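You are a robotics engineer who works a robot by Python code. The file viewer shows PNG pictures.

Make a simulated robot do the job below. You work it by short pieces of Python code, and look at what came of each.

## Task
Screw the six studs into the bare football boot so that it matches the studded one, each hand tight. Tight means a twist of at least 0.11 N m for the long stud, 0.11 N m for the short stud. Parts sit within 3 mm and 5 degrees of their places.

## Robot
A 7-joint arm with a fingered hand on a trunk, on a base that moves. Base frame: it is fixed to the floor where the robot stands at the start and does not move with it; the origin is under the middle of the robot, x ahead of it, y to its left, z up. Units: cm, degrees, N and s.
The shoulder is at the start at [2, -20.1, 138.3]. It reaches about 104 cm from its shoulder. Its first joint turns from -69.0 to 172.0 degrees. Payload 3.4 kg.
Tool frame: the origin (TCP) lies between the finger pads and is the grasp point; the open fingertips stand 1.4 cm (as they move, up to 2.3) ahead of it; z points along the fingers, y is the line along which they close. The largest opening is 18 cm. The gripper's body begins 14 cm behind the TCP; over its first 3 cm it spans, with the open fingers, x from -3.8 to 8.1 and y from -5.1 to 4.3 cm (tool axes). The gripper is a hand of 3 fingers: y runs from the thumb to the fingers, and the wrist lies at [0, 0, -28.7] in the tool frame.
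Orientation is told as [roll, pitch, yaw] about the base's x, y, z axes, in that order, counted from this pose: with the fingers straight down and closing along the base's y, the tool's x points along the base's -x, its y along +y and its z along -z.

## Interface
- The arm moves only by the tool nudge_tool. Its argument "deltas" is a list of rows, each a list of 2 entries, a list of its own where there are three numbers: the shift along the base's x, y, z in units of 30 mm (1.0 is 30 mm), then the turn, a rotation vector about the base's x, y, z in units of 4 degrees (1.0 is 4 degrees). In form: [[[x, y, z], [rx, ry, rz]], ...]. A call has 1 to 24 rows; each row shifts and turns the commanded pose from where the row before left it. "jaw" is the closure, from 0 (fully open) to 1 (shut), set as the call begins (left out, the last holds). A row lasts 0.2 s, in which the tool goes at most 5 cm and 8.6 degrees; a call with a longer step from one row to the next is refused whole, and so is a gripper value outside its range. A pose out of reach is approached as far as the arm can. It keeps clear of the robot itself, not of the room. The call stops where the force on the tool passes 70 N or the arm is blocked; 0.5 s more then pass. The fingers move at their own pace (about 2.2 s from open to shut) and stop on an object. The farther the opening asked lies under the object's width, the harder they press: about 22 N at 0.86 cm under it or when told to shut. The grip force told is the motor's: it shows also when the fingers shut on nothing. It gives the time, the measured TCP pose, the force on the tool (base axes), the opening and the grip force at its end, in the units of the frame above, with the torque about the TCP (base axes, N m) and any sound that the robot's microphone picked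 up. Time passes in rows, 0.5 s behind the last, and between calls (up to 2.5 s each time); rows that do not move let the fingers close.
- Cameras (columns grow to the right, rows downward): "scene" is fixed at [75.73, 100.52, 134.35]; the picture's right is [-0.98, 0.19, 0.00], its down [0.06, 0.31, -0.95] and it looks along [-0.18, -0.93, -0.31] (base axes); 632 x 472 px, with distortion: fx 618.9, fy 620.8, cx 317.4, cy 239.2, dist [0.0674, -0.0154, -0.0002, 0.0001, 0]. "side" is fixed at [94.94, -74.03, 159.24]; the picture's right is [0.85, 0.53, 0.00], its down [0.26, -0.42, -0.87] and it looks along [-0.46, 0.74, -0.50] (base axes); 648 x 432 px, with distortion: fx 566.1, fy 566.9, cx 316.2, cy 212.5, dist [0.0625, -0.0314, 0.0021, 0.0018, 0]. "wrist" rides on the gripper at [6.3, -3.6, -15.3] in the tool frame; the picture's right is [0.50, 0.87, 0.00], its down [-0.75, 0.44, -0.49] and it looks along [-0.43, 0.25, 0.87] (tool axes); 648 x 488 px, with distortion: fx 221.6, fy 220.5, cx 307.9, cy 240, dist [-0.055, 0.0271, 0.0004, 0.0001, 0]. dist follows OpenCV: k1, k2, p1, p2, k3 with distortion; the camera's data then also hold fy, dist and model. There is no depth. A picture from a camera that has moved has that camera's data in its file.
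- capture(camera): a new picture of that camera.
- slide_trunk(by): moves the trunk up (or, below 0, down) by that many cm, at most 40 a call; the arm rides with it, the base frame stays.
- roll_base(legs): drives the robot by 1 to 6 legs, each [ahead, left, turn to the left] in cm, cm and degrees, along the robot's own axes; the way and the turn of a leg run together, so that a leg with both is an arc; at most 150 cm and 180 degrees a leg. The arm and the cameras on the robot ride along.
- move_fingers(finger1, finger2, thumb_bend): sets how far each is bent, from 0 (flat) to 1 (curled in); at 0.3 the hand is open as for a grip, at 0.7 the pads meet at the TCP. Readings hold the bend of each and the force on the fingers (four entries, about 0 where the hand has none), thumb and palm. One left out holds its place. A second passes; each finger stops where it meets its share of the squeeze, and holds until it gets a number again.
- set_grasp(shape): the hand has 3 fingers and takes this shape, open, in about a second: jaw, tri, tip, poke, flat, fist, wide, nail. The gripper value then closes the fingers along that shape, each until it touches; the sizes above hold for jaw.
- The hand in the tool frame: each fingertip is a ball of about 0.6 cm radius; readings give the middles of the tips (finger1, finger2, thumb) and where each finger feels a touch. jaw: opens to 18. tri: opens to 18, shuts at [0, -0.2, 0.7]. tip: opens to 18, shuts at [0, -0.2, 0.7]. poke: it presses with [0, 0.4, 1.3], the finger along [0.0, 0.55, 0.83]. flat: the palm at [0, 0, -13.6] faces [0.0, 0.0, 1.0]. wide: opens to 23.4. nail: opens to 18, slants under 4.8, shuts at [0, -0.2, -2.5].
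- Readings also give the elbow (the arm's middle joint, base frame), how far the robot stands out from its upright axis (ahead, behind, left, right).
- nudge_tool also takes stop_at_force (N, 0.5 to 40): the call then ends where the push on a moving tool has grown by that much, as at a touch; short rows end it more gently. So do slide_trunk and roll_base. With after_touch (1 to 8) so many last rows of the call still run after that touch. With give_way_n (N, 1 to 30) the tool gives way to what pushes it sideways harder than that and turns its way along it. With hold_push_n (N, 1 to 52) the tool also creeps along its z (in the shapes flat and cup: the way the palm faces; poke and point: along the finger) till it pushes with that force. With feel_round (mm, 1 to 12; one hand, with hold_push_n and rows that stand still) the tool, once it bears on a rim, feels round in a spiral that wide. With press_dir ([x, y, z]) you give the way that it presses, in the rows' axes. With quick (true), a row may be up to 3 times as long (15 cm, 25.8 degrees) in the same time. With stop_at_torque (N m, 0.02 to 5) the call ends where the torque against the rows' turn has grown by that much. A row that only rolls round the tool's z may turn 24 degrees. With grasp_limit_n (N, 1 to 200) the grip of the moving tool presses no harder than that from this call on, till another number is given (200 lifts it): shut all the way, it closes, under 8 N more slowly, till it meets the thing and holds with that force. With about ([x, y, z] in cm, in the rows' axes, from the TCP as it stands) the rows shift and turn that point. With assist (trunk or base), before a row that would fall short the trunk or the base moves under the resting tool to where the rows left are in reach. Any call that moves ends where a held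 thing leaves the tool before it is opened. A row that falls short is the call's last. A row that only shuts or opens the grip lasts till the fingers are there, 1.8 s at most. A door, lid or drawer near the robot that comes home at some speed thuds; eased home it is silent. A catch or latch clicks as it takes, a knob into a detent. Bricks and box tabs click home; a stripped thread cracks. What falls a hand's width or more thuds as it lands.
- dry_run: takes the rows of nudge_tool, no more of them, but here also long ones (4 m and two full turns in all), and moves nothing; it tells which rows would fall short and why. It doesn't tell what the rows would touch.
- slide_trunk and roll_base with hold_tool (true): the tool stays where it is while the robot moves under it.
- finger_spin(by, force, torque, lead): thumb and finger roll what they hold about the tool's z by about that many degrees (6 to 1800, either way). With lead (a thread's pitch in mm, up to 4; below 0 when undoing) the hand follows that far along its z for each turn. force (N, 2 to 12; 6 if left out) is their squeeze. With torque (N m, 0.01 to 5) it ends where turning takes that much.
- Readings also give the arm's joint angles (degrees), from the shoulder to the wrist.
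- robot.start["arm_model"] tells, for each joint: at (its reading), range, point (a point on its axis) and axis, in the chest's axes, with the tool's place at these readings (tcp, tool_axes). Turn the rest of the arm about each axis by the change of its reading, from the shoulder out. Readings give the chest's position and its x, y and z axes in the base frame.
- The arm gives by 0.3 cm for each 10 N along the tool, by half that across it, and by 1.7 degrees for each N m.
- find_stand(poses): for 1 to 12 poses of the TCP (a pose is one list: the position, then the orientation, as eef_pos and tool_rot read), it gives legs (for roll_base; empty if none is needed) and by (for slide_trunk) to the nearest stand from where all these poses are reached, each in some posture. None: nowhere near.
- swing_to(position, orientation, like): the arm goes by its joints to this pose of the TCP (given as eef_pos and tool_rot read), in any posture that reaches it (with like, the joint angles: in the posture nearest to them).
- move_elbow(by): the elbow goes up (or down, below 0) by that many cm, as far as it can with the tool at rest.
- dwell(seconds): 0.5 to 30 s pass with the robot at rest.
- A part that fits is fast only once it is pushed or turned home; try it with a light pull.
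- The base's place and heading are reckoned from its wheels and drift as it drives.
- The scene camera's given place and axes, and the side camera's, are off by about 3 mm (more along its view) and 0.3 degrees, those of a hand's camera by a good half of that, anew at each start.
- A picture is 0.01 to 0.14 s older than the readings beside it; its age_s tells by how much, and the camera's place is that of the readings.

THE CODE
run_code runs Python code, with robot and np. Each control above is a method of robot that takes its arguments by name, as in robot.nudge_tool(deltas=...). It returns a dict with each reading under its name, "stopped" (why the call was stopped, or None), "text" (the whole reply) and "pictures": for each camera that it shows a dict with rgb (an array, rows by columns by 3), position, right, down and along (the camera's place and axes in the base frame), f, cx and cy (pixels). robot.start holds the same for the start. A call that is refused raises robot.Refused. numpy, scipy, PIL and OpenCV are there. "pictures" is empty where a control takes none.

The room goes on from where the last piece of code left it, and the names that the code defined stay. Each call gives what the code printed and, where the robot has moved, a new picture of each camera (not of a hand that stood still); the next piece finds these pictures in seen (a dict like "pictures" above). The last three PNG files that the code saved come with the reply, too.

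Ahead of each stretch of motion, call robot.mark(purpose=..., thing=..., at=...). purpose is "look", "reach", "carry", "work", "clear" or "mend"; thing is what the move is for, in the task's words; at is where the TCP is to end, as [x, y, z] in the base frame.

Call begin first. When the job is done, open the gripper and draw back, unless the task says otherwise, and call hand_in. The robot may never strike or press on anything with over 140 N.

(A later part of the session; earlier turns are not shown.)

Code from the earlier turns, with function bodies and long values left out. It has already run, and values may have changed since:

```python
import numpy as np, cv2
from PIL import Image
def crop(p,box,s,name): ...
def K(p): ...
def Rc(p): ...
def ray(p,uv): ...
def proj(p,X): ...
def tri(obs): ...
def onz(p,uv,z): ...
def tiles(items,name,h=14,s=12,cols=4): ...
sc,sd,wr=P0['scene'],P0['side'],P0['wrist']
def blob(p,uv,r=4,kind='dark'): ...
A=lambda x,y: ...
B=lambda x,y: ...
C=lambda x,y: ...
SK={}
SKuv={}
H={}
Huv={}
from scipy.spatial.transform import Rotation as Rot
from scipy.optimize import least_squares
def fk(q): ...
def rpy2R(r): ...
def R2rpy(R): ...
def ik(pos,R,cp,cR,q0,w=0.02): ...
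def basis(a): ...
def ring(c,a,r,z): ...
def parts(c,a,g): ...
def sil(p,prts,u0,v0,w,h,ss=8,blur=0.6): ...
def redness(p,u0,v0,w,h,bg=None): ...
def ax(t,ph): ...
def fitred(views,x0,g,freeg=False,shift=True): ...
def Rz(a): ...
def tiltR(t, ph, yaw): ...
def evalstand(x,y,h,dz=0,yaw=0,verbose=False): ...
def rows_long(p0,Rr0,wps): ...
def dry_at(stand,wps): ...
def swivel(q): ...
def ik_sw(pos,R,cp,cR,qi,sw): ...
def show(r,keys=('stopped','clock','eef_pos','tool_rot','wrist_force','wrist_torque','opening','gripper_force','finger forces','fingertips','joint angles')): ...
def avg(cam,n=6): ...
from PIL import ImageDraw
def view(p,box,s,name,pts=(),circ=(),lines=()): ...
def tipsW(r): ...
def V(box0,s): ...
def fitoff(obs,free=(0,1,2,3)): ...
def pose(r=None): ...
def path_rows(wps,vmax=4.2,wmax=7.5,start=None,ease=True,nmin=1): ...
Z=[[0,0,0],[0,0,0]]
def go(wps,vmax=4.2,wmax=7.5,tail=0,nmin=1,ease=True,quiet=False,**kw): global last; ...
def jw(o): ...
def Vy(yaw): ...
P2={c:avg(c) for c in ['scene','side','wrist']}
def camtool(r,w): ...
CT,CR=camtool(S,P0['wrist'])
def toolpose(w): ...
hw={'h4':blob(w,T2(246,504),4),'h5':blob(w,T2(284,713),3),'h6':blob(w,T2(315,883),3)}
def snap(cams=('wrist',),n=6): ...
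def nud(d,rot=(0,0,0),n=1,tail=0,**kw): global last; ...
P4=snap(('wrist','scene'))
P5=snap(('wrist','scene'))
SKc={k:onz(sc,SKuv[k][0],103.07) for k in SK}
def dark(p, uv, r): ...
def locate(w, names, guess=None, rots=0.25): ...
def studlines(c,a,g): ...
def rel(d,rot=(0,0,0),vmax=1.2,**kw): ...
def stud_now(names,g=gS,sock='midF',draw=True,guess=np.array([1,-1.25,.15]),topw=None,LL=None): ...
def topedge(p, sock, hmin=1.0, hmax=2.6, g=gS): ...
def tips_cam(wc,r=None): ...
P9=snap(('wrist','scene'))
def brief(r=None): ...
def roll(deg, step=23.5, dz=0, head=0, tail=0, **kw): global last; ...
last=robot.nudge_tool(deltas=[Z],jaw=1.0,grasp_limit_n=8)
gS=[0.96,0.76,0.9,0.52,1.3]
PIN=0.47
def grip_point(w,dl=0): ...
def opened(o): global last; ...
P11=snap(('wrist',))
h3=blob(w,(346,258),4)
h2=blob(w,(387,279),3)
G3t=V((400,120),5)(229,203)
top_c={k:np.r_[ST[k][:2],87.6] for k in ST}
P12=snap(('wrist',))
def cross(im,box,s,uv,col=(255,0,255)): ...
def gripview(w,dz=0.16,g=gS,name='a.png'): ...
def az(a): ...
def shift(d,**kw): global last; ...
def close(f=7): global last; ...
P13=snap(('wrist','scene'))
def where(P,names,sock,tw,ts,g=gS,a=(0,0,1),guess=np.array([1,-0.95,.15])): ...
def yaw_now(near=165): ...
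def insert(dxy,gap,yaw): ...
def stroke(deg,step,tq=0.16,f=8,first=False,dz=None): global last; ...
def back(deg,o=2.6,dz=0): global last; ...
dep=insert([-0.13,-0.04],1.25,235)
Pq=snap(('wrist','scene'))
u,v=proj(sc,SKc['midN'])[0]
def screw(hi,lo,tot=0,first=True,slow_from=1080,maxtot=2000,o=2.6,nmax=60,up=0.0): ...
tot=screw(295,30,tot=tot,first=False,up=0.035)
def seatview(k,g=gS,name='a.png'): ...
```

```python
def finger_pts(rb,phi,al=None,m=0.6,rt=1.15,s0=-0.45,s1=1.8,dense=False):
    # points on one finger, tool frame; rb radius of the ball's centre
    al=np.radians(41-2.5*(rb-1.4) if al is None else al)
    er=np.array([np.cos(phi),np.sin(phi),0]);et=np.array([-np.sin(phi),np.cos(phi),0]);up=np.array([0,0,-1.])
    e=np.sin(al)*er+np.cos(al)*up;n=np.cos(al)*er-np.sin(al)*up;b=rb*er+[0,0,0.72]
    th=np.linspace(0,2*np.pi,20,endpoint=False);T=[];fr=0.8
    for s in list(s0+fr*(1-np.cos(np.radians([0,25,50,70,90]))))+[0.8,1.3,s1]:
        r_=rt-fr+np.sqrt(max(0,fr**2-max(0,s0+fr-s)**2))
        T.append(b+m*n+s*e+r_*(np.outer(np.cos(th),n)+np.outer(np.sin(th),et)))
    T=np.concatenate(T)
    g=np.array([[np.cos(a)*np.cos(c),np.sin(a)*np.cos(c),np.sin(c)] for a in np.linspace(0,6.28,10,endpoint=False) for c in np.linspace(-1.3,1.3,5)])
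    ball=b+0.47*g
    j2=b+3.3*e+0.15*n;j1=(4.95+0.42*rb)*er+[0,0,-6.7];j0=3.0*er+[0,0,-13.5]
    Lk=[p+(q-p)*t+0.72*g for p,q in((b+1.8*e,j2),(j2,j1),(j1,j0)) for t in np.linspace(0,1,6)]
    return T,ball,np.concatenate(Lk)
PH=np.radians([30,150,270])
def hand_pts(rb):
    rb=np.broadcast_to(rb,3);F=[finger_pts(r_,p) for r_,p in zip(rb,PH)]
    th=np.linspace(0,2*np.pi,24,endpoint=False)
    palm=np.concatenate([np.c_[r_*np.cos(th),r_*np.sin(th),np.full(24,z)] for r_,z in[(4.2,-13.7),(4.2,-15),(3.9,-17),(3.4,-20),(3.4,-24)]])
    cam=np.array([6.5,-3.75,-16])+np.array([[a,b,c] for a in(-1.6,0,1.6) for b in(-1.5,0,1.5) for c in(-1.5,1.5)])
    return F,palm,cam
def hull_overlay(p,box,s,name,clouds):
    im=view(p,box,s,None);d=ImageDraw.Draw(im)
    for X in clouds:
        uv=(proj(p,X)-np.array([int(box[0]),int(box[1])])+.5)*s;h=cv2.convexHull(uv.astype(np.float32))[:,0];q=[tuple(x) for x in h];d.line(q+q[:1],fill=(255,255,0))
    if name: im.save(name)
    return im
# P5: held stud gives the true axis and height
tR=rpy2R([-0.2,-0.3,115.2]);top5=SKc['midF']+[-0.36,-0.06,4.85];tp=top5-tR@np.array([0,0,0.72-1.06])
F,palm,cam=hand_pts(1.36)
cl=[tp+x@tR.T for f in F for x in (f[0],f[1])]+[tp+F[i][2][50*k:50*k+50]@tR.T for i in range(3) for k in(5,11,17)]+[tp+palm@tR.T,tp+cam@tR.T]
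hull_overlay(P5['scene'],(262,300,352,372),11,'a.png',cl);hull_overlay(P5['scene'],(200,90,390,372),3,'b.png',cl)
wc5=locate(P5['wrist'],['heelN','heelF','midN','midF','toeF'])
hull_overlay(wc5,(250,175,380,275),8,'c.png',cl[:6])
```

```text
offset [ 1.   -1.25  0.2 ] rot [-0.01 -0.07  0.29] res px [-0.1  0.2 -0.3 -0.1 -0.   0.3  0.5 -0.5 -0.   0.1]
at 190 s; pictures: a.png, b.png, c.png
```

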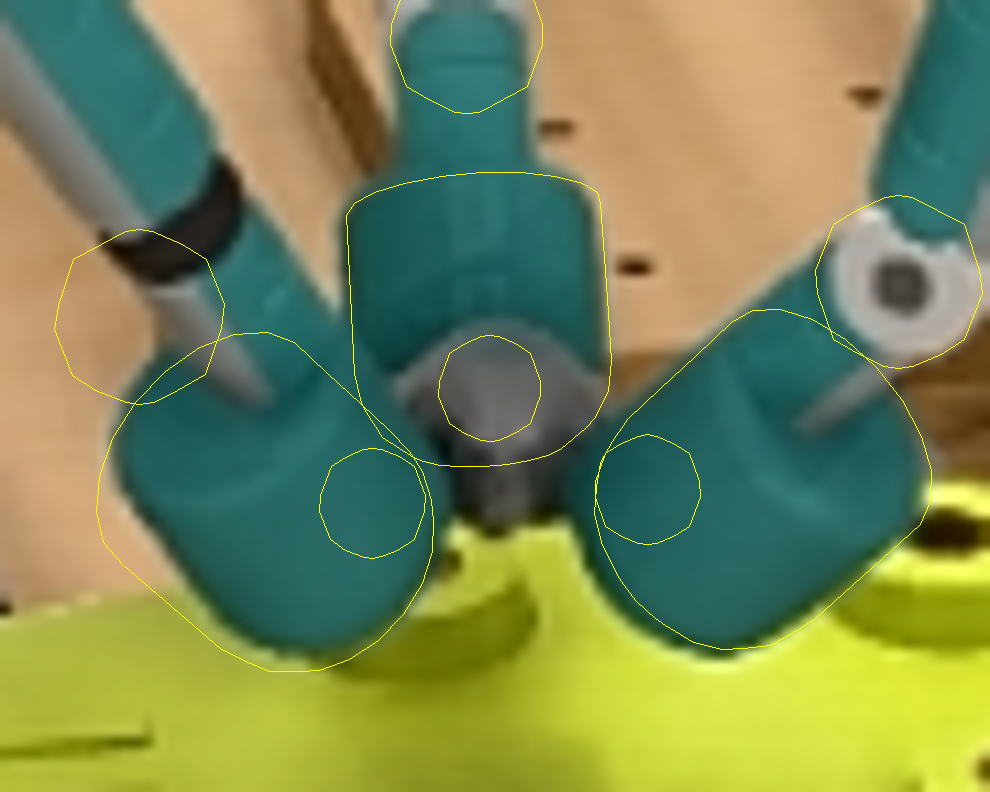

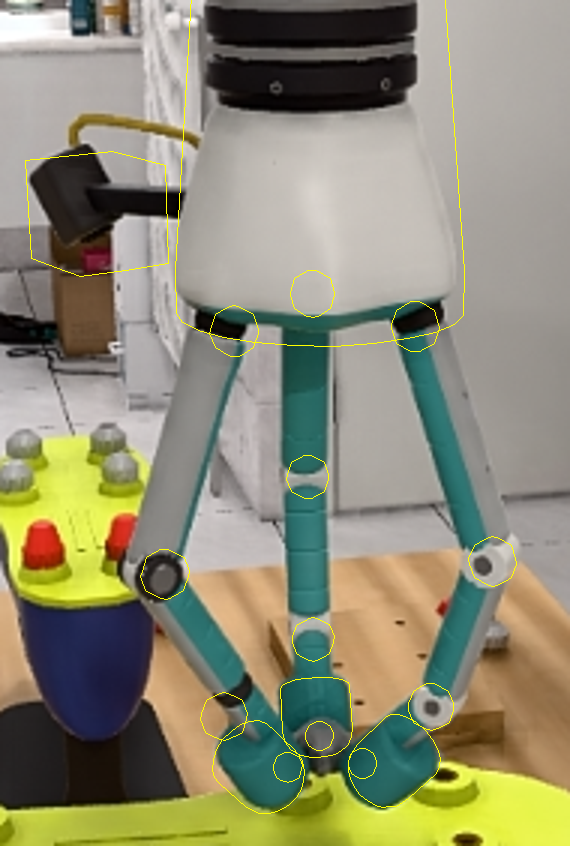

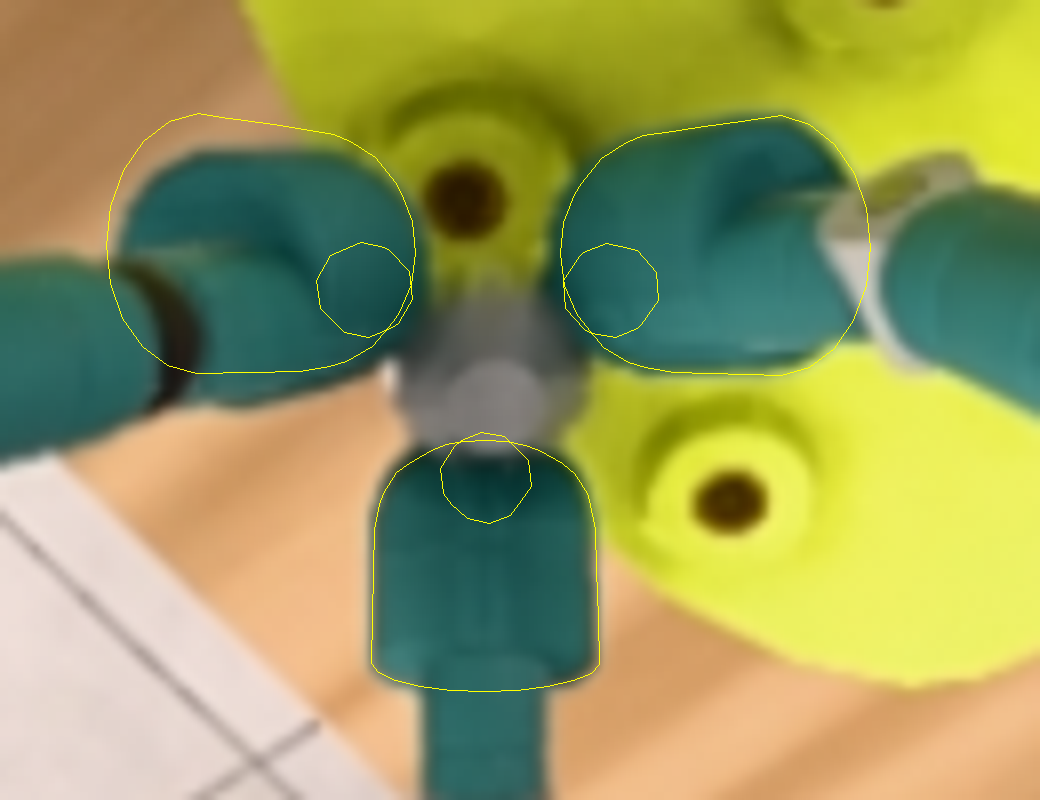

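```python
w4=P4['wrist'];w12=P12['wrist']
view(w4,(440,195,550,290),10,'a.png');view(w12,(320,150,648,370),4,'b.png')
a=view(w4,(244,230,290,272),14,None);b=view(avg('side'),(282,310,320,350),15,None)
o=Image.new('RGB',(644+570,600));o.paste(a,(0,0));o.paste(b,(644,0));o.save('c.png')
```

```text
at 190 s; pictures: a.png, b.png, c.png
```

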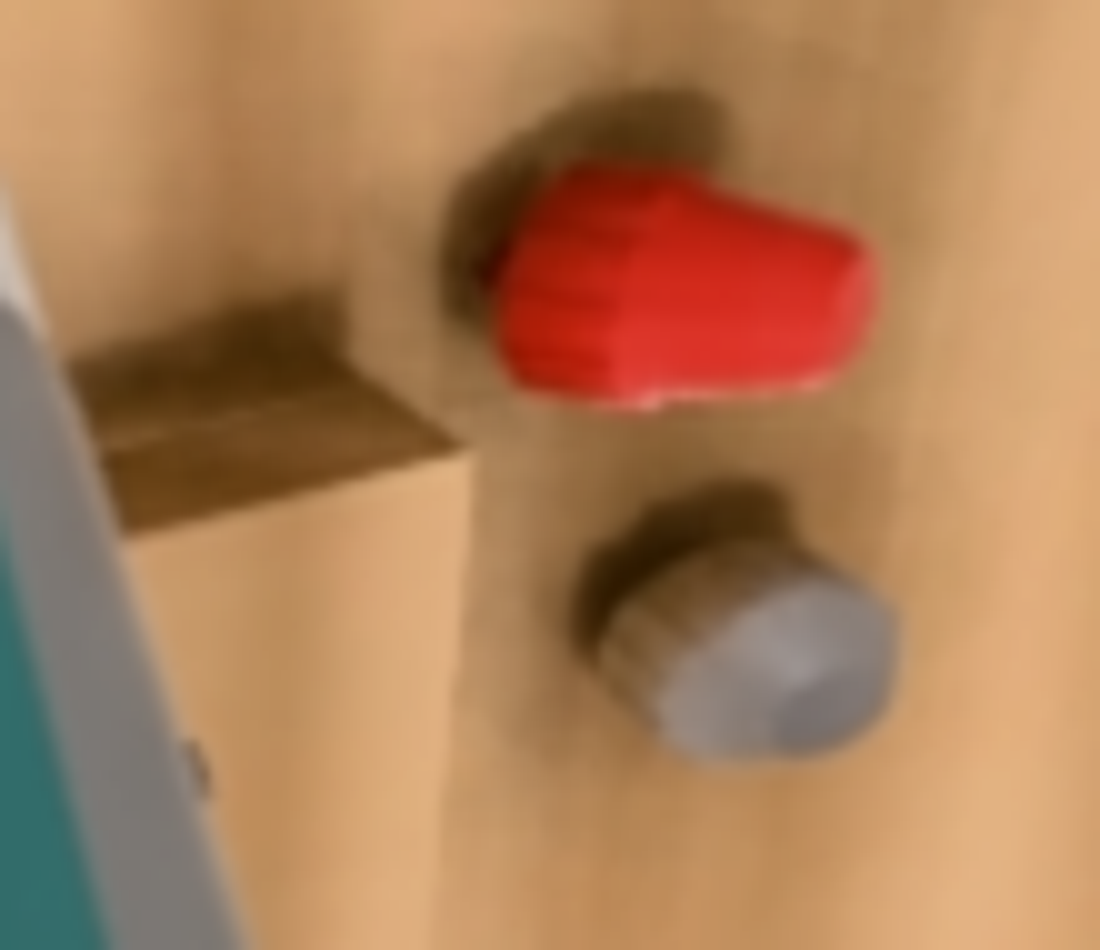

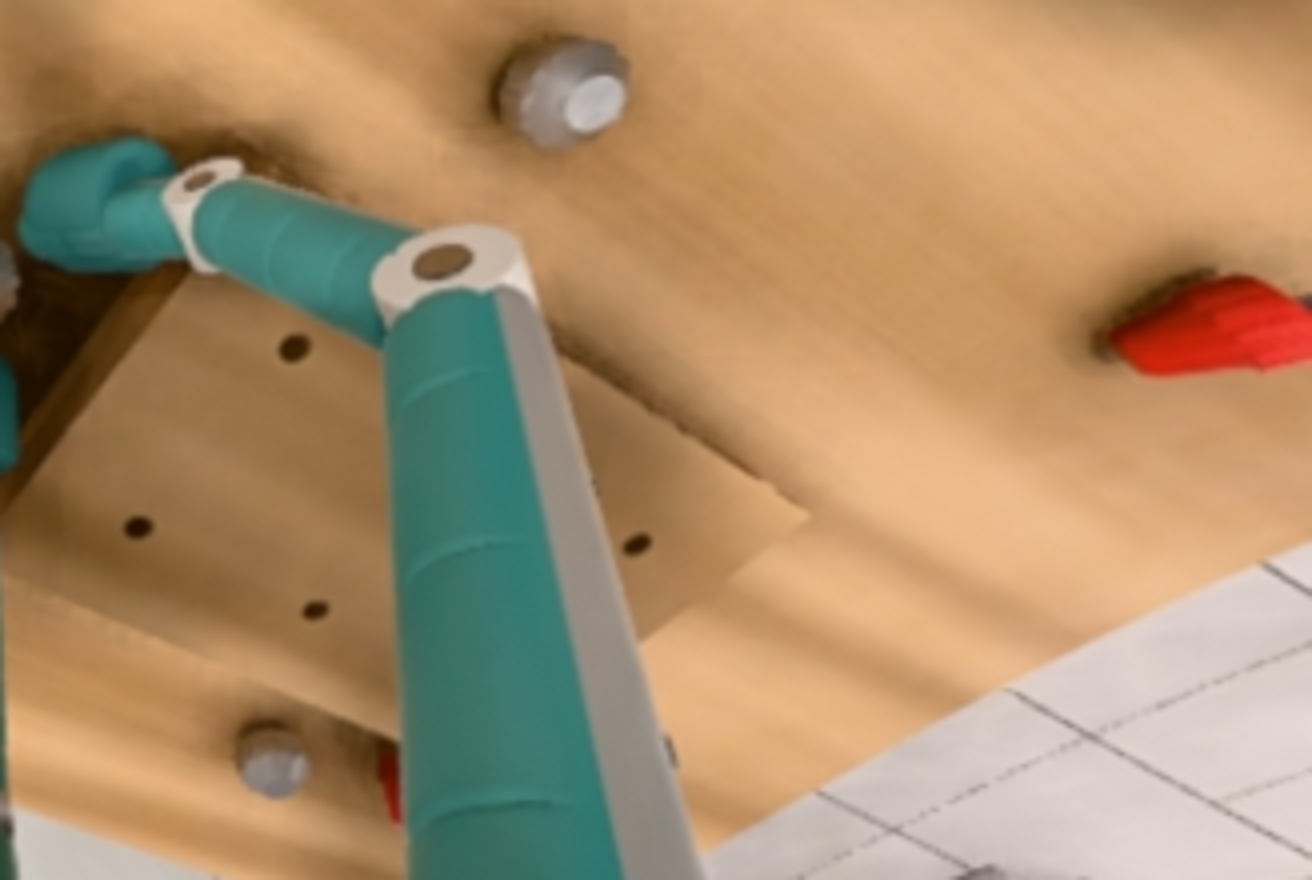

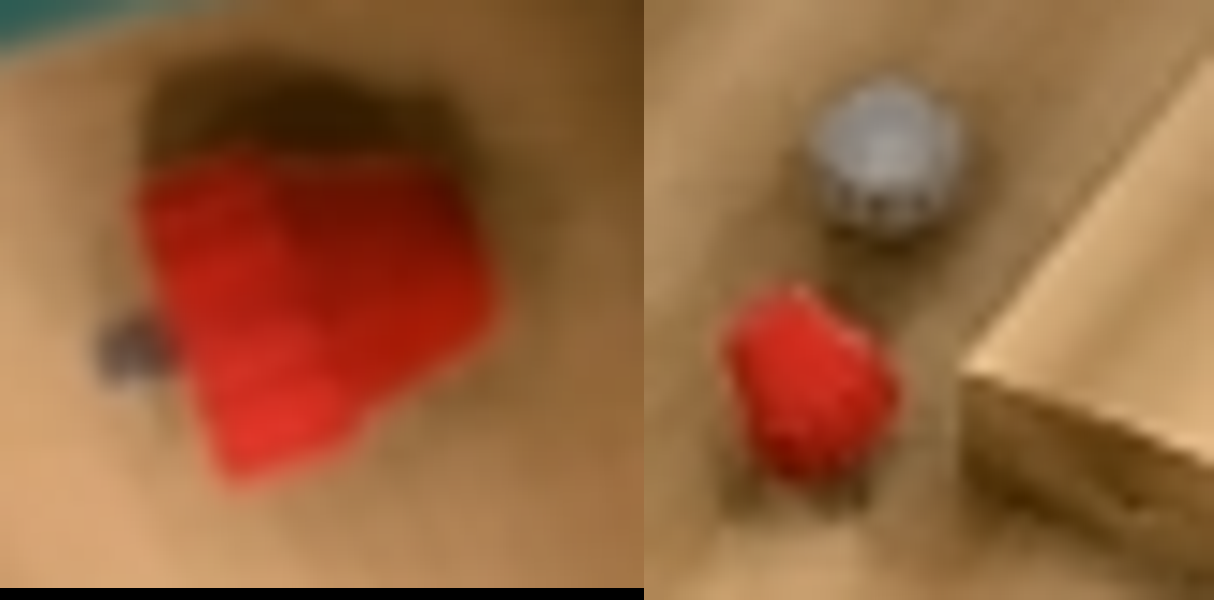

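```python
w2=P2['wrist'];w11=P11['wrist']
a4=V((440,195),10);b12=V((320,150),4);a2=V((340,180),6)
OBS={}
def ob(cam,k,uv,s=0.4): OBS.setdefault(cam,[]).append((k,np.array(uv,float),s))
CAMS={'sc':sc,'sd':sd,'w2':w2,'w4':w4,'w11':w11,'w12':w12,'w5':P5['wrist'],'w13':P13['wrist'],'w9':P9['wrist']}
for k in H: ob('sc',k,Huv[k][0],0.25);ob('sd',k,Huv[k][1],0.25)
for k in SK: ob('sc',k,SKuv[k][0],0.25);ob('sd',k,SKuv[k][1],0.35)
for k in hw: ob('w2',k,hw[k],0.25)
ob('w2','G4',V((235,160),8)(598,358));ob('w2','G2',a2(441,1017));ob('w2','cB',a2(70,413),0.7);ob('w2','G1',a2(901,378),0.8)
for k,uv in {'h4':(393,289),'h5':(399,326),'h6':(404,355)}.items(): ob('w4',k,blob(w4,uv,3),0.25)
ob('w4','G4',(310.6,224.9),0.7);ob('w4','G3',V((330,335),18)(1010-720,404));ob('w4','G1',a4(828,712),0.5);ob('w4','cA',a4(470,448),0.5);ob('w4','cAb',a4(345,360),1.0)
ob('w11','h3',h3,0.25);ob('w11','h2',h2,0.25);ob('w11','G3',G3t);ob('w11','G2',V((260,165),9)(429,354));ob('w11','G1',V((365,300),12)(192,290))
for k,uv in {'h6':b12(294,347),'h3':b12(138,527),'h2':b12(315,610),'h4':b12(637,544)}.items(): ob('w12',k,blob(w12,uv,4),0.25)
ob('w12','G3',b12(595,103));ob('w12','G1',b12(282,785),0.7);ob('w12','G2',V((280,190),14)(455,488));ob('w12','cB',b12(808,515),0.7)
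ob('sd','cA',V((282,310),15)(965-644,368),0.5);ob('sd','cB',B(342,812),0.6);ob('sd','cC',B(474,614),0.6);ob('sc','cC',A(676,492),0.6);ob('sc','cD',A(911,468),0.6);ob('sc','cB',A(599,348),0.7);ob('sd','cD',B(298,549),1.0)
ob('sd','cCb',B(472,641),1.0);ob('sc','cCb',A(678,533),0.7)
for c,names,gs in [('w5',['heelN','heelF','midN','midF','toeF'],[1,-1.25,.2]),('w13',['heelN','heelF','toeF'],[.9,-.9,.1]),('w9',['heelN','heelF','toeN','toeF'],[.67,-.85,.13])]:
    wc_=locate(CAMS[c],names,guess=np.array(gs))
    for k in names:
        u=proj(wc_,SKc[k])[0];ob(c,k,dark(CAMS[c],u,int(round(0.75*221/((SKc[k]-wc_['position'])@wc_['along'])))),0.3)
LM={**{k:H[k] for k in H},**SKc,**{k:top_c[k] for k in('G1','G2','G3','G4')},'cA':[50.6,-7.1,87.8],'cAb':[50.6,-7.1,85.8],'cB':[61,-6.5,87.8],'cC':[60.1,9.3,87.8],'cCb':[60.1,9.3,85.8],'cD':[49.7,8.7,87.8]}
LK=list(LM);CK=list(CAMS);L0=np.array([np.array(LM[k],float)+[0.7,-0.95,0.1] for k in LK])
def mod(c,dt,dr):
    o=dict(c);Rr=Rot.from_rotvec(dr,degrees=True).as_matrix();o['position']=c['position']+dt
    for n in('right','down','along'): o[n]=Rr@c[n]
    return o
def wristfix(c,m):
    R_=Rc(c).T@CR.T;return mod(c,R_@m[:3],R_@m[3:])
def unpack(x):
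    off=x[:3];m=x[3:9];cs={}
    for i,k in enumerate(CK):
        e=x[9+6*i:15+6*i];c=CAMS[k]
        if k in('sc','sd'):
            piv=np.array([65,20,0.]);c=mod(c,Rz(off[2])@(c['position']-piv)+piv-c['position']+[off[0],off[1],0],[0,0,off[2]])
        else: c=wristfix(c,m)
        cs[k]=mod(c,e[:3],e[3:])
    return off,m,cs,dict(zip(LK,L0+x[9+6*len(CK):].reshape(-1,3)))
def fba(x):
    off,m,cs,Lm=unpack(x);r=[]
    for c in OBS:
        r.append(((proj(cs[c],[Lm[k] for k,_,_ in OBS[c]])-np.array([u for _,u,_ in OBS[c]]))/np.array([s for _,_,s in OBS[c]])[:,None]).ravel())
    r+=[off/3,m[:3]/0.2,m[3:]/0.2]
    for i,k in enumerate(CK):
        e=x[9+6*i:15+6*i];r+=[e[:3]/(0.35 if k in('sc','sd') else 0.1),e[3:]/(0.3 if k in('sc','sd') else 0.2)]
    zs=np.array([Lm[k][2] for k in list(H)+['cA','cB','cC','cD']]);r.append((zs-zs.mean())/0.02)
    zs=np.array([Lm[k][2] for k in SK]);r.append((zs-zs.mean())/0.02)
    zs=np.array([Lm[k][2] for k in('G1','G2','G3','G4')]);r.append((zs-zs.mean())/0.02)
    r+=[(Lm['cA']-Lm['cAb'])[:2]/0.02,(Lm['cC']-Lm['cCb'])[:2]/0.02,[(Lm['cAb'][2]-Lm['cCb'][2])/0.02]]
    return np.concatenate(r)
x0=np.zeros(9+6*len(CK)+3*len(LK));x0[:2]=[0.7,-0.95]
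s=least_squares(fba,x0,loss='soft_l1');off,MOUNT,CS,LMr=unpack(s.x)
print('cost',s.cost,len(s.fun),'off',off.round(2),'mount',MOUNT.round(2))
for i,k in enumerate(CK): print(k,s.x[9+6*i:15+6*i].round(2))
for k in LK: print(k,LMr[k].round(2))
```

```text
offset [ 1.   -1.25  0.2 ] rot [-0.01 -0.07  0.29] res px [-0.1  0.2 -0.3 -0.1 -0.   0.3  0.5 -0.5 -0.   0.1]
offset [ 0.91 -0.91  0.12] rot [-0.01  0.03  0.29] res px [ 0.   0.1 -0.  -0.2  0.   0.1]
offset [ 0.59 -0.86  0.05] rot [0.16 0.39 0.52] res px [ 0.5 -0.3  0.1  0.3 -0.3 -0.7 -0.1  0.8]
cost 18.505746852325476 234 off [ 0.26 -0.8  -0.48] mount [-0.15 -0.02  0.04 -0.11 -0.08  0.1 ]
sc [ 0.02  0.    0.09 -0.11 -0.25  0.24]
sd [-0.02 -0.01  0.03 -0.02 -0.03 -0.17]
w2 [-0.04  0.12 -0.08  0.02  0.04  0.02]
w4 [ 0.07 -0.08  0.03 -0.02 -0.07 -0.01]
w11 [ 0.   -0.03 -0.03 -0.01  0.02  0.08]
w12 [-0.01  0.01  0.05 -0.03  0.09 -0.08]
w5 [-0.02  0.01 -0.    0.01  0.02 -0.08]
w13 [ 0.01  0.02  0.05 -0.02 -0.06 -0.04]
w9 [-0.   -0.03 -0.03  0.01  0.04  0.01]
h1 [53.65 -5.29 88.04]
h2 [ 5.341e+01 -6.000e-02  8.805e+01]
h3 [53.15  5.14 88.05]
h4 [58.89 -4.98 88.04]
h5 [58.62  0.2  88.05]
h6 [58.35  5.4  88.04]
toeN [ 62.5   42.4  103.19]
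toeF [ 62.8   46.88 103.17]
midN [ 67.67  41.95 103.17]
midF [ 68.05  47.4  103.19]
heelN [ 78.69  42.12 103.18]
heelF [ 78.94  45.92 103.17]
G1 [47.77 -4.45 87.84]
G2 [55.73 11.28 87.84]
G3 [64.79  4.21 87.84]
G4 [ 64.39 -13.04  87.84]
cA [51.26 -8.2  88.04]
cAb [51.25 -8.2  86.36]
cB [61.56 -7.55 88.04]
cC [60.75  8.29 88.04]
cCb [60.75  8.29 86.35]
cD [50.68  8.13 88.04]
at 190 s; pictures: none, as the robot has not moved
```

```python
def fitred2(views,x0,g,freeg=True,sh=0.3):
    D=[]
    for p,uv,(hx,hy) in views:
        u0,v0=int(uv[0])-hx,int(uv[1])-hy;a=p['rgb'][v0:v0+2*hy+1,u0:u0+2*hx+1].astype(float)
        rr_=a[...,1]/(a[...,0]+3);D.append((p,u0,v0,2*hx+1,2*hy+1,np.clip((0.62-rr_)/(0.62-0.27),0,1)))
    def f(x):
        gg=x[-5:] if freeg else g;pr=parts(x[:3],ax(x[3],x[4]),gg);out=[]
        for i,(p,u0,v0,w_,h_,m) in enumerate(D):
            du=x[5+2*i:7+2*i];out.append((sil(p,pr,u0+du[0],v0+du[1],w_,h_,blur=0.5)-m).ravel())
        out.append(x[5:5+2*len(D)]/sh*0.3)
        if freeg: out.append(3*(gg-np.array(g)))
        return np.concatenate(out)
    x=np.r_[x0,np.zeros(2*len(D)),g if freeg else []]
    st=np.r_[[0.03]*3,2,2,[0.2]*2*len(D),[0.03]*5 if freeg else []]
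    def J(x): return np.array([(f(x+np.eye(len(x))[i]*st[i])-f(x-np.eye(len(x))[i]*st[i]))/(2*st[i]) for i in range(len(x))]).T
    s=least_squares(f,x,jac=J,x_scale=st,max_nfev=25);return s.x,s.cost
np.set_printoptions(suppress=True,linewidth=160)
gL=[0.96,0.76,0.87,0.52,1.9]
x2,c=fitred2([(CS['w4'],(267,252),(17,17)),(CS['w11'],(586,214),(27,16)),(CS['sd'],(383,388),(11,10))],[69.2,-11.3,87.1,108,155],gL);print('R2',x2.round(2),c)
x1,c=fitred2([(CS['w4'],(508,223),(24,17)),(CS['w2'],(475,207),(20,14)),(CS['sd'],(293,336),(9,9)),(CS['sc'],(351,293),(9,9))],[49.8,-8.7,86.6,33,190],gL);print('R1',x1.round(2),c)
ims=[view(CS['w4'],(244,230,290,272),12,None,lines=studlines(x2[:3],ax(*x2[3:5]),x2[-5:])),view(CS['w4'],(483,202,533,244),12,None,lines=studlines(x1[:3],ax(*x1[3:5]),x1[-5:]))]
o=Image.new('RGB',(552+600,504));o.paste(ims[0],(0,0));o.paste(ims[1],(552,0));o.save('a.png')
```

```text
R2 [ 69.51 -11.34  87.18 110.98 172.51   0.09  -0.2   -0.14   0.51   0.31  -0.19   0.95   0.78   0.92   0.52   1.85] 17.580996757150494
R1 [ 49.54  -8.54  86.48  25.46 200.42  -0.05   0.39   0.12  -0.3    0.08  -0.04   0.07  -0.27   0.97   0.64   0.89   0.56   1.76] 12.142646443429495
at 190 s; pictures: a.png
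```

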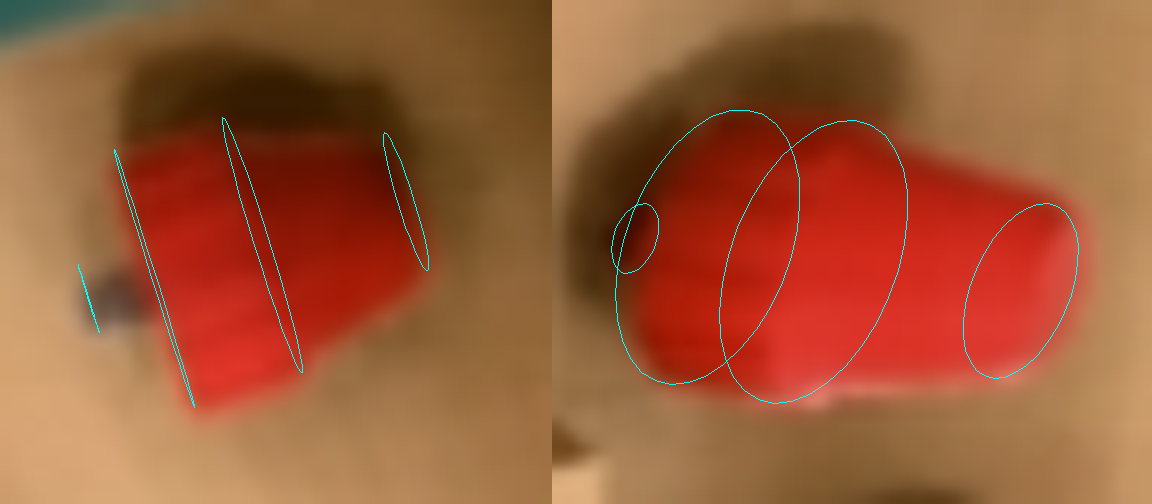

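```python
ZT=86.07;gL=[0.96,0.76,0.88,0.52,1.87]
from matplotlib.path import Path as _P
```

```text
Traceback (most recent call last):
  File "code44", line 3, in <module>
    from matplotlib.path import Path as _P
ModuleNotFoundError: No module named 'matplotlib'
at 190 s; pictures: none, as the robot has not moved
```

```python
ZT=86.07;gL=[0.96,0.76,0.88,0.52,1.87]
bc=(LMr['cA']+LMr['cC'])[:2]/2;bx=(LMr['cB']-LMr['cA'])[:2];bw=np.linalg.norm(bx)/2;bx/=2*bw;by=np.array([-bx[1],bx[0]]);bl=7.95
def d_board(X):
    q=np.c_[np.abs((X[:,:2]-bc)@bx)-bw,np.abs((X[:,:2]-bc)@by)-bl,X[:,2]-88.04]
    return np.linalg.norm(np.clip(q,0,None),axis=1)+np.minimum(q.max(1),0)
def d_stud(X,c,a,g):
    a=np.array(a,float);z=(X-c)@a;r=np.linalg.norm(X-c-np.outer(z,a),axis=1)
    def box(r0,z0,z1):
        q=np.c_[r-r0,np.maximum(z0-z,z-z1)];return np.linalg.norm(np.clip(q,0,None),axis=1)+np.minimum(q.max(1),0)
    k=np.arctan2(g[2]-g[3],g[4]-g[1]);q=np.c_[(r-g[2])*np.cos(k)+(z-g[1])*np.sin(k),np.maximum(g[1]-z,z-g[4])]
    return np.minimum(np.minimum(box(g[0],0,g[1]),box(0.25,-PIN,0)),np.linalg.norm(np.clip(q,0,None),axis=1)+np.minimum(q.max(1),0))
R1=(np.array([49.5,-8.52,86.6]),ax(33,198),gL);R2=(np.array([69.5,-11.35,87.15]),ax(111,172.5),gL)
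G1=(np.r_[LMr['G1'][:2],ZT+PIN],[0,0,1.],gS);G3=(np.r_[LMr['G3'][:2],ZT+PIN],[0,0,1.],gS)
_hc={}
def cloud(rb):
    key=tuple(np.round(np.broadcast_to(rb,3),2))
    if key not in _hc:
        rb=np.broadcast_to(rb,3);F=[finger_pts(r_,p,al=(41 if i<2 else 33)-2.5*(r_-1.4),m=0.52) for i,(r_,p) in enumerate(zip(rb,PH))]
        _,palm,cam=hand_pts(1.4);_hc[key]=np.concatenate([np.concatenate(f) for f in F]+[palm,cam])
    return _hc[key]
def clear(tp,R_,rb,studs=()):
    X=tp+cloud(rb)@R_.T
    return [round(float(v),2) for v in [X[:,2].min()-ZT,d_board(X).min()]+[d_stud(X,*s).min() for s in studs]]
print('lowest below ball',cloud(1.4)[:,2].max()-0.72)
print('G1: table, board, R1')
for yaw in range(-20,60,5): print(yaw,'open',clear(np.r_[G1[0][:2],87.7],Vy(yaw),1.75,[R1]),'shut',clear(np.r_[G1[0][:2],87.7],Vy(yaw),1.38,[R1]),'| +120',clear(np.r_[G1[0][:2],87.7],Vy(yaw+120),1.75,[R1]),'| +240',clear(np.r_[G1[0][:2],87.7],Vy(yaw+240),1.75,[R1]))
print('G3');
for yaw in range(45,85,5): print(yaw,clear(np.r_[G3[0][:2],87.7],Vy(yaw),1.8),clear(np.r_[G3[0][:2],87.7],Vy(yaw+120),1.8),clear(np.r_[G3[0][:2],87.7],Vy(yaw+240),1.8))
```

```text
lowest below ball 1.0967736746198813
G1: table, board, R1
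-20 open [-0.17, -0.76, 0.74] shut [-0.19, -0.46, 0.84] | +120 [-0.17, -0.49, 0.69] | +240 [-0.17, -0.76, 0.69]
-15 open [-0.17, -0.76, 0.47] shut [-0.19, -0.43, 0.64] | +120 [-0.17, -0.46, 0.4] | +240 [-0.17, -0.76, 0.4]
-10 open [-0.17, -0.72, 0.24] shut [-0.19, -0.38, 0.43] | +120 [-0.17, -0.42, 0.17] | +240 [-0.17, -0.72, 0.17]
-5 open [-0.17, -0.65, 0.03] shut [-0.19, -0.31, 0.29] | +120 [-0.17, -0.42, -0.06] | +240 [-0.17, -0.65, -0.06]
0 open [-0.17, -0.56, -0.15] shut [-0.19, -0.23, 0.12] | +120 [-0.17, -0.39, -0.24] | +240 [-0.17, -0.56, -0.24]
5 open [-0.17, -0.44, -0.26] shut [-0.19, -0.13, 0.04] | +120 [-0.17, -0.32, -0.27] | +240 [-0.17, -0.44, -0.27]
10 open [-0.17, -0.29, -0.38] shut [-0.19, -0.0, -0.06] | +120 [-0.17, -0.23, -0.26] | +240 [-0.17, -0.29, -0.26]
15 open [-0.17, -0.14, -0.42] shut [-0.19, 0.13, -0.1] | +120 [-0.17, -0.06, -0.35] | +240 [-0.17, -0.14, -0.35]
20 open [-0.17, 0.03, -0.38] shut [-0.19, 0.28, -0.09] | +120 [-0.17, 0.1, -0.37] | +240 [-0.17, 0.03, -0.37]
25 open [-0.17, 0.23, -0.26] shut [-0.19, 0.45, -0.05] | +120 [-0.17, 0.29, -0.33] | +240 [-0.17, 0.23, -0.33]
30 open [-0.17, 0.45, -0.24] shut [-0.19, 0.65, 0.05] | +120 [-0.17, 0.51, -0.27] | +240 [-0.17, 0.45, -0.27]
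35 open [-0.17, 0.61, -0.14] shut [-0.19, 0.8, 0.14] | +120 [-0.17, 0.54, -0.23] | +240 [-0.17, 0.54, -0.23]
40 open [-0.17, 0.39, 0.03] shut [-0.19, 0.6, 0.25] | +120 [-0.17, 0.32, -0.06] | +240 [-0.17, 0.32, -0.06]
45 open [-0.17, 0.19, 0.22] shut [-0.19, 0.42, 0.41] | +120 [-0.17, 0.12, 0.12] | +240 [-0.17, 0.12, 0.12]
50 open [-0.17, 0.01, 0.42] shut [-0.19, 0.27, 0.58] | +120 [-0.17, -0.07, 0.34] | +240 [-0.17, -0.07, 0.34]
55 open [-0.17, -0.15, 0.62] shut [-0.19, 0.13, 0.78] | +120 [-0.17, -0.23, 0.58] | +240 [-0.17, -0.23, 0.58]
G3
45 [-0.17, -0.31] [-0.17, -0.31] [-0.17, -0.24]
50 [-0.17, -0.25] [-0.17, -0.25] [-0.17, -0.18]
55 [-0.17, -0.16] [-0.17, -0.16] [-0.17, -0.1]
60 [-0.17, -0.07] [-0.17, -0.07] [-0.17, 0.0]
65 [-0.17, 0.05] [-0.17, 0.05] [-0.17, 0.12]
70 [-0.17, 0.2] [-0.17, 0.2] [-0.17, 0.26]
75 [-0.17, 0.35] [-0.17, 0.35] [-0.17, 0.43]
80 [-0.17, 0.53] [-0.17, 0.53] [-0.17, 0.6]
at 190 s; pictures: none, as the robot has not moved
```

```python
robot.mark(purpose="clear",thing="short stud",at=[67.7,42,107])
opened(2.7);brief()
g3=LMr['G3']
robot.mark(purpose="reach",thing="short stud",at=[g3[0],g3[1],87.7])
p_,_=pose()
go([(p_+[0,0,2.5],Vy(60)),([64.5,35,109],Vy(62)),([61,20,106],Vy(66)),([61.5,6,96],Vy(70)),([63.2,4.4,91.3],Vy(70))],quiet=True);brief()
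Pq=snap(('wrist',));w=wristfix(Pq['wrist'],MOUNT)
u,v=proj(w,g3)[0];view(w,(u-40,v-40,u+40,v+40),9,'a.png',lines=studlines(*G3)[:3])
```

```text
t191.6 p[67.63, 41.98, 104.34] r[0.4, -0.4, 59.8] F[-0.4, -0.1, -0.4] T[-0.04, -0.02, 0.02] o2.56 ff[0.0, 0.0, 0.1] j2 137.9 j7 82.4  
t195.8 p[63.13, 4.48, 91.27] r[-0.1, 0.1, 70.1] F[0.4, -1.1, 0.4] T[-0.01, -0.02, -0.01] o2.6 ff[0.0, 0.0, 0.0] j2 113.1 j7 50.3
at 196 s; pictures: scene, wrist, side, a.png
```

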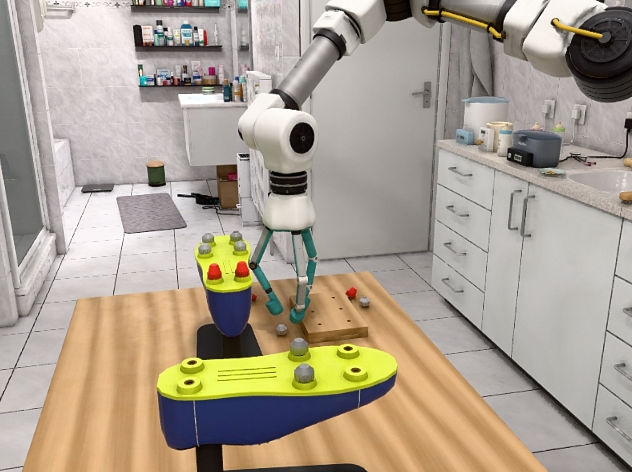

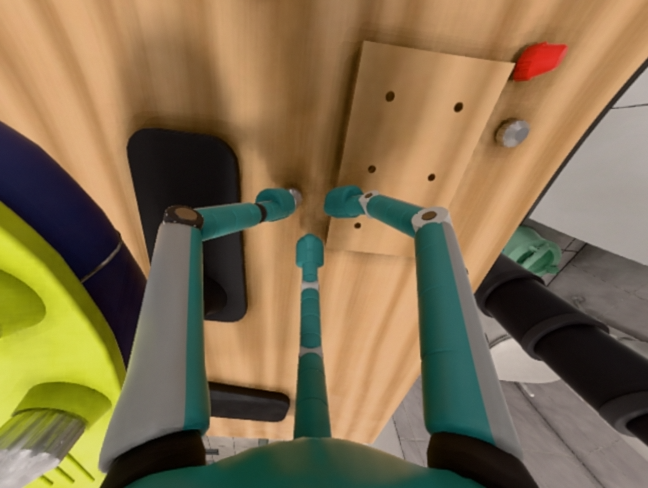

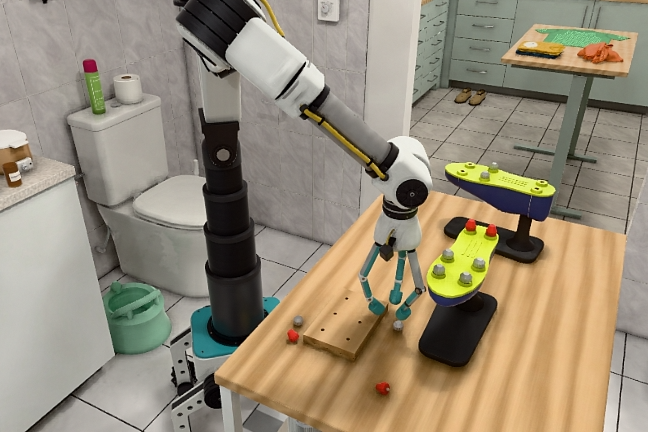

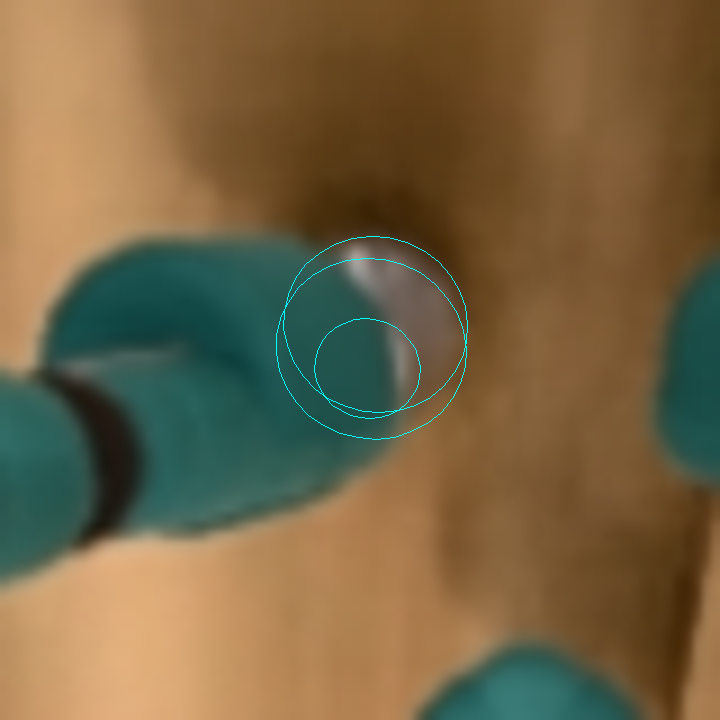

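```python
def tloc(wraw,names,verbose=True):
    # tool pose and camera in the adjusted frame, from visible holes or sockets
    g=wristfix(wraw,MOUNT);uv={}
    for k in names:
        u=proj(g,LMr[k])[0];dist=(LMr[k]-g['position'])@g['along'];rad=int(round((0.75 if k in SK else 0.48)*g['f']/dist))+(0 if k in SK else 0)
        rad=max(rad,3);a=g['rgb'][int(u[1])-rad:int(u[1])+rad+1,int(u[0])-rad:int(u[0])+rad+1,1].astype(float);a=cv2.GaussianBlur(a,(0,0),1.2)
        j=np.unravel_index(a.argmin(),a.shape);uv[k]=dark(g,(int(u[0])-rad+j[1],int(u[1])-rad+j[0]),rad)
    f=lambda x:np.r_[np.concatenate([(proj(mod(g,x[:3],x[3:]),LMr[k])[0]-uv[k])/0.3 for k in names]),x[:3]/0.15,x[3:]/0.2]
    s=least_squares(f,np.zeros(6),loss='soft_l1');c=mod(g,s.x[:3],s.x[3:])
    R_=Rc(c).T@(Rot.from_rotvec(MOUNT[3:],degrees=True).as_matrix()@CR).T;tp=c['position']-R_@(CT+MOUNT[:3])
    if verbose: print('tool',tp.round(2),R2rpy(R_).round(1),'corr',s.x.round(2),'res',(s.fun[:-6]*0.3).round(1))
    return tp,R_,c
tp,tR,wc=tloc(Pq['wrist'],['h1','h2','h4','h5','h6'])
p_,_=pose();e=p_-tp
go([(np.r_[g3[:2]+[-0.15,0.02],89.9]+e,Vy(70)),(np.r_[g3[:2],89.0]+e,Vy(70)),(np.r_[g3[:2],87.72]+e,Vy(70))],vmax=0.5,quiet=True,stop_at_force=2.5);brief()
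Pq=snap(('wrist',));tp,tR,wc=tloc(Pq['wrist'],['h1','h2','h4','h5'])
view(wc,(280,190,340,250),12,'a.png',lines=studlines(np.r_[tp[:2],ZT+PIN],[0,0,1],gS)[:3])
```

```text
tool [63.06  4.36 91.39] [ 0.  -0.1 70.1] corr [-0.05  0.08  0.14 -0.02  0.1   0.03] res [ 0.2 -0.3 -0.2  0.1 -0.1  0.2  0.1  0.1 -0.  -0.1]
t198.7 p[64.96, 4.34, 87.53] r[0.0, 0.1, 70.1] F[0.0, -0.3, 0.8] T[-0.02, 0.0, 0.0] o2.6 ff[0.0, 0.1, 0.1] j2 107.6 j7 49.6  
tool [64.81  4.28 87.67] [-0.   0.  70.1] corr [-0.02  0.05  0.03 -0.06  0.06  0.07] res [ 0.3 -0.2 -0.4  0.  -0.1  0.4  0.1 -0.1]
at 199 s; pictures: scene, wrist, side, a.png
```

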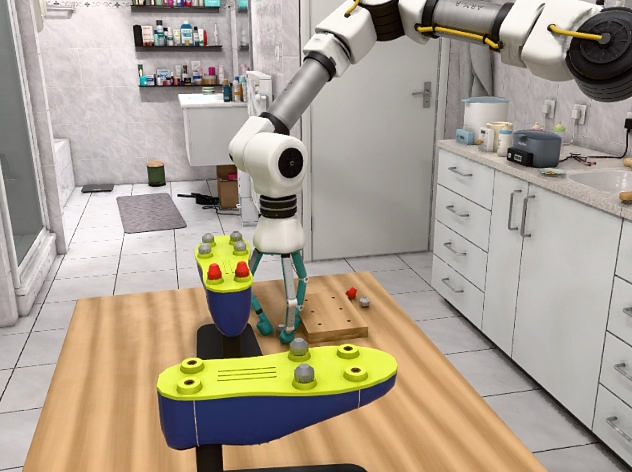

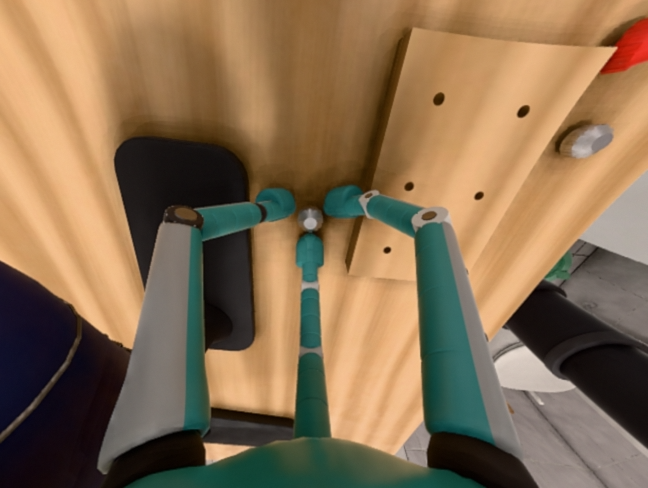

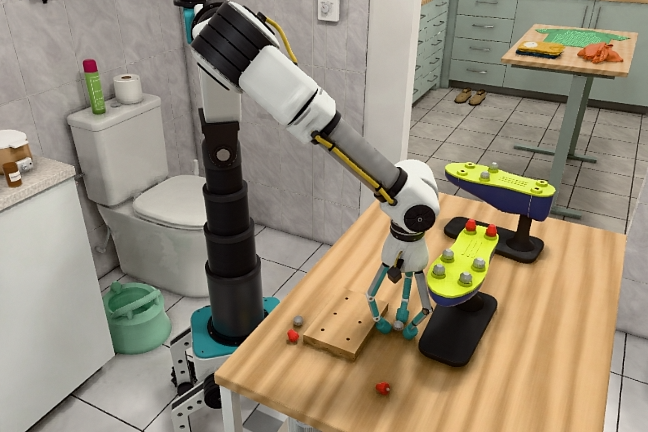

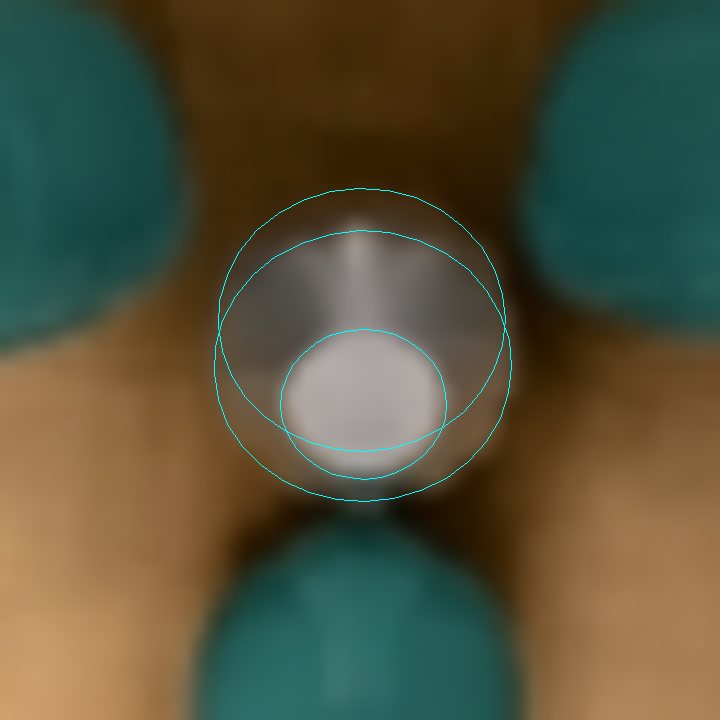

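```python
close(7);assert last['opening']>1.1
t=LMr['toeF']
robot.mark(purpose="carry",thing="short stud",at=[t[0],t[1],104.4])
p_,_=pose()
go([(p_+[-0.1,0,2.3],Vy(70)),([62.5,4.8,92.5],Vy(74)),([59,12,100],Vy(105)),([58.5,28,108],Vy(165)),([61.5,43,108.5],Vy(220)),([t[0],t[1],105.7],Vy(235))],grasp_limit_n=10,wmax=8.0,quiet=True);brief();print(last['fingertips'],last.get('touch'))
def held_check(names,sock,g=gS,tz=-0.18,a=(0,0,1)):
    P=snap(('wrist','scene'));tp,tR,wc=tloc(P['wrist'],names)
    top=tp+tR@np.array([0,0,tz]);a=np.array(a,float);ls=studlines(top-a*g[4],a,g)
    print('pin-socket',(top-a*(g[4]+PIN)-LMr[sock]).round(2))
    s_=dict(CS['sc']);s_['rgb']=P['scene']['rgb'];u,v=proj(s_,top)[0]
    A_=view(wc,(290,202,330,242),16,None,lines=ls,pts=[LMr[sock]]);B_=view(s_,(u-20,v-8,u+20,v+32),16,None,lines=ls,pts=[LMr[sock]])
    o=Image.new('RGB',(1280,640));o.paste(A_,(0,0));o.paste(B_,(640,0));o.save('a.png');return top-a*(g[4]+PIN)-LMr[sock]
seenw=robot.capture(camera='wrist')['pictures']['wrist'];print({k:proj(wristfix(seenw,MOUNT),LMr[k])[0].round() for k in SK})
```

```text
t199.8 p[65.01, 4.26, 87.5] r[-0.1, 0.1, 70.1] F[0.1, 0.5, -0.4] T[0.02, -0.03, 0.01] o1.63 ff[6.2, 6.4, 6.5] j2 107.6 j7 49.4  
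[[1.28, 0.67, 0.71], [-1.12, 0.78, 0.7], [-0.02, -1.27, 0.7]] [[0.9, 0.56, 0.69], [-0.88, 0.56, 0.72], [0.0, -0.84, 0.72]]
t206.0 p[62.71, 46.83, 105.78] r[0.1, 0.2, -125.3] F[0.0, -0.4, -0.3] T[0.01, -0.02, -0.02] o1.6 ff[8.7, 9.7, 8.8] j2 134.0 j7 -76.7  
[[1.28, 0.67, 0.71], [-1.14, 0.53, 0.72], [-0.02, -1.27, 0.7]] [[0.92, 0.5, 0.68], [-0.77, 0.52, 0.65], [0.03, -0.9, 0.72]]
{'toeN': array([313., 253.]), 'toeF': array([312., 209.]), 'midN': array([367., 252.]), 'midF': array([374., 198.]), 'heelN': array([482., 241.]), 'heelF': array([497., 204.])}
at 206 s; pictures: scene, wrist, side
```

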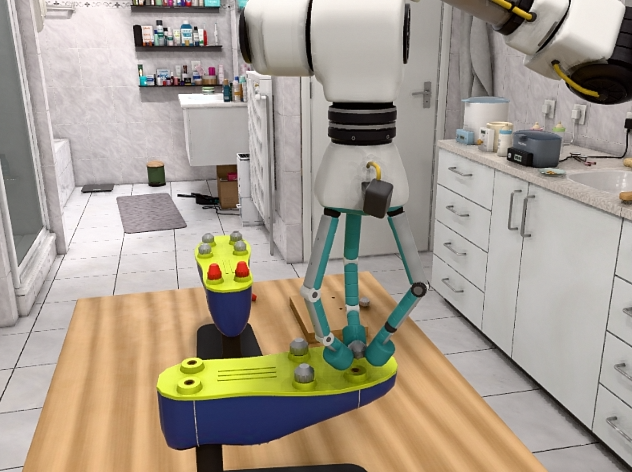

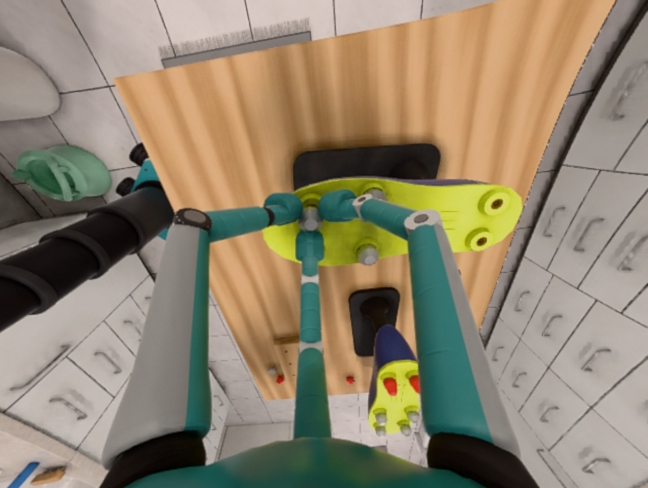

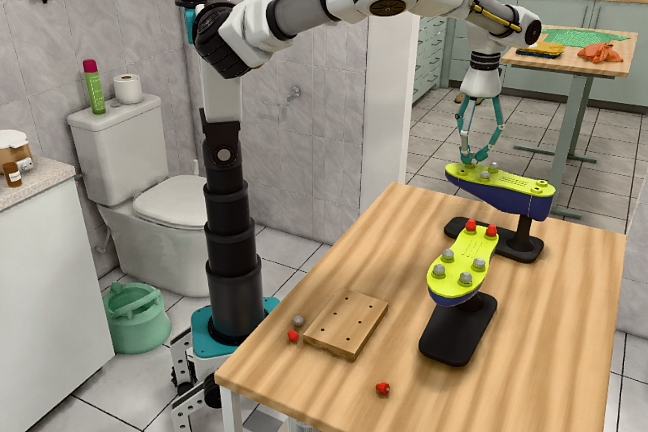

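```python
d=held_check(['heelN','heelF'],'toeF')
```

```text
tool [ 62.61  46.85 105.84] [  -0.1    0.  -125.2] corr [ 0.02  0.01  0.04  0.   -0.03 -0.  ] res [-0.   0.   0.1 -0. ]
pin-socket [-0.2  -0.03  1.08]
at 206 s; pictures: a.png
```

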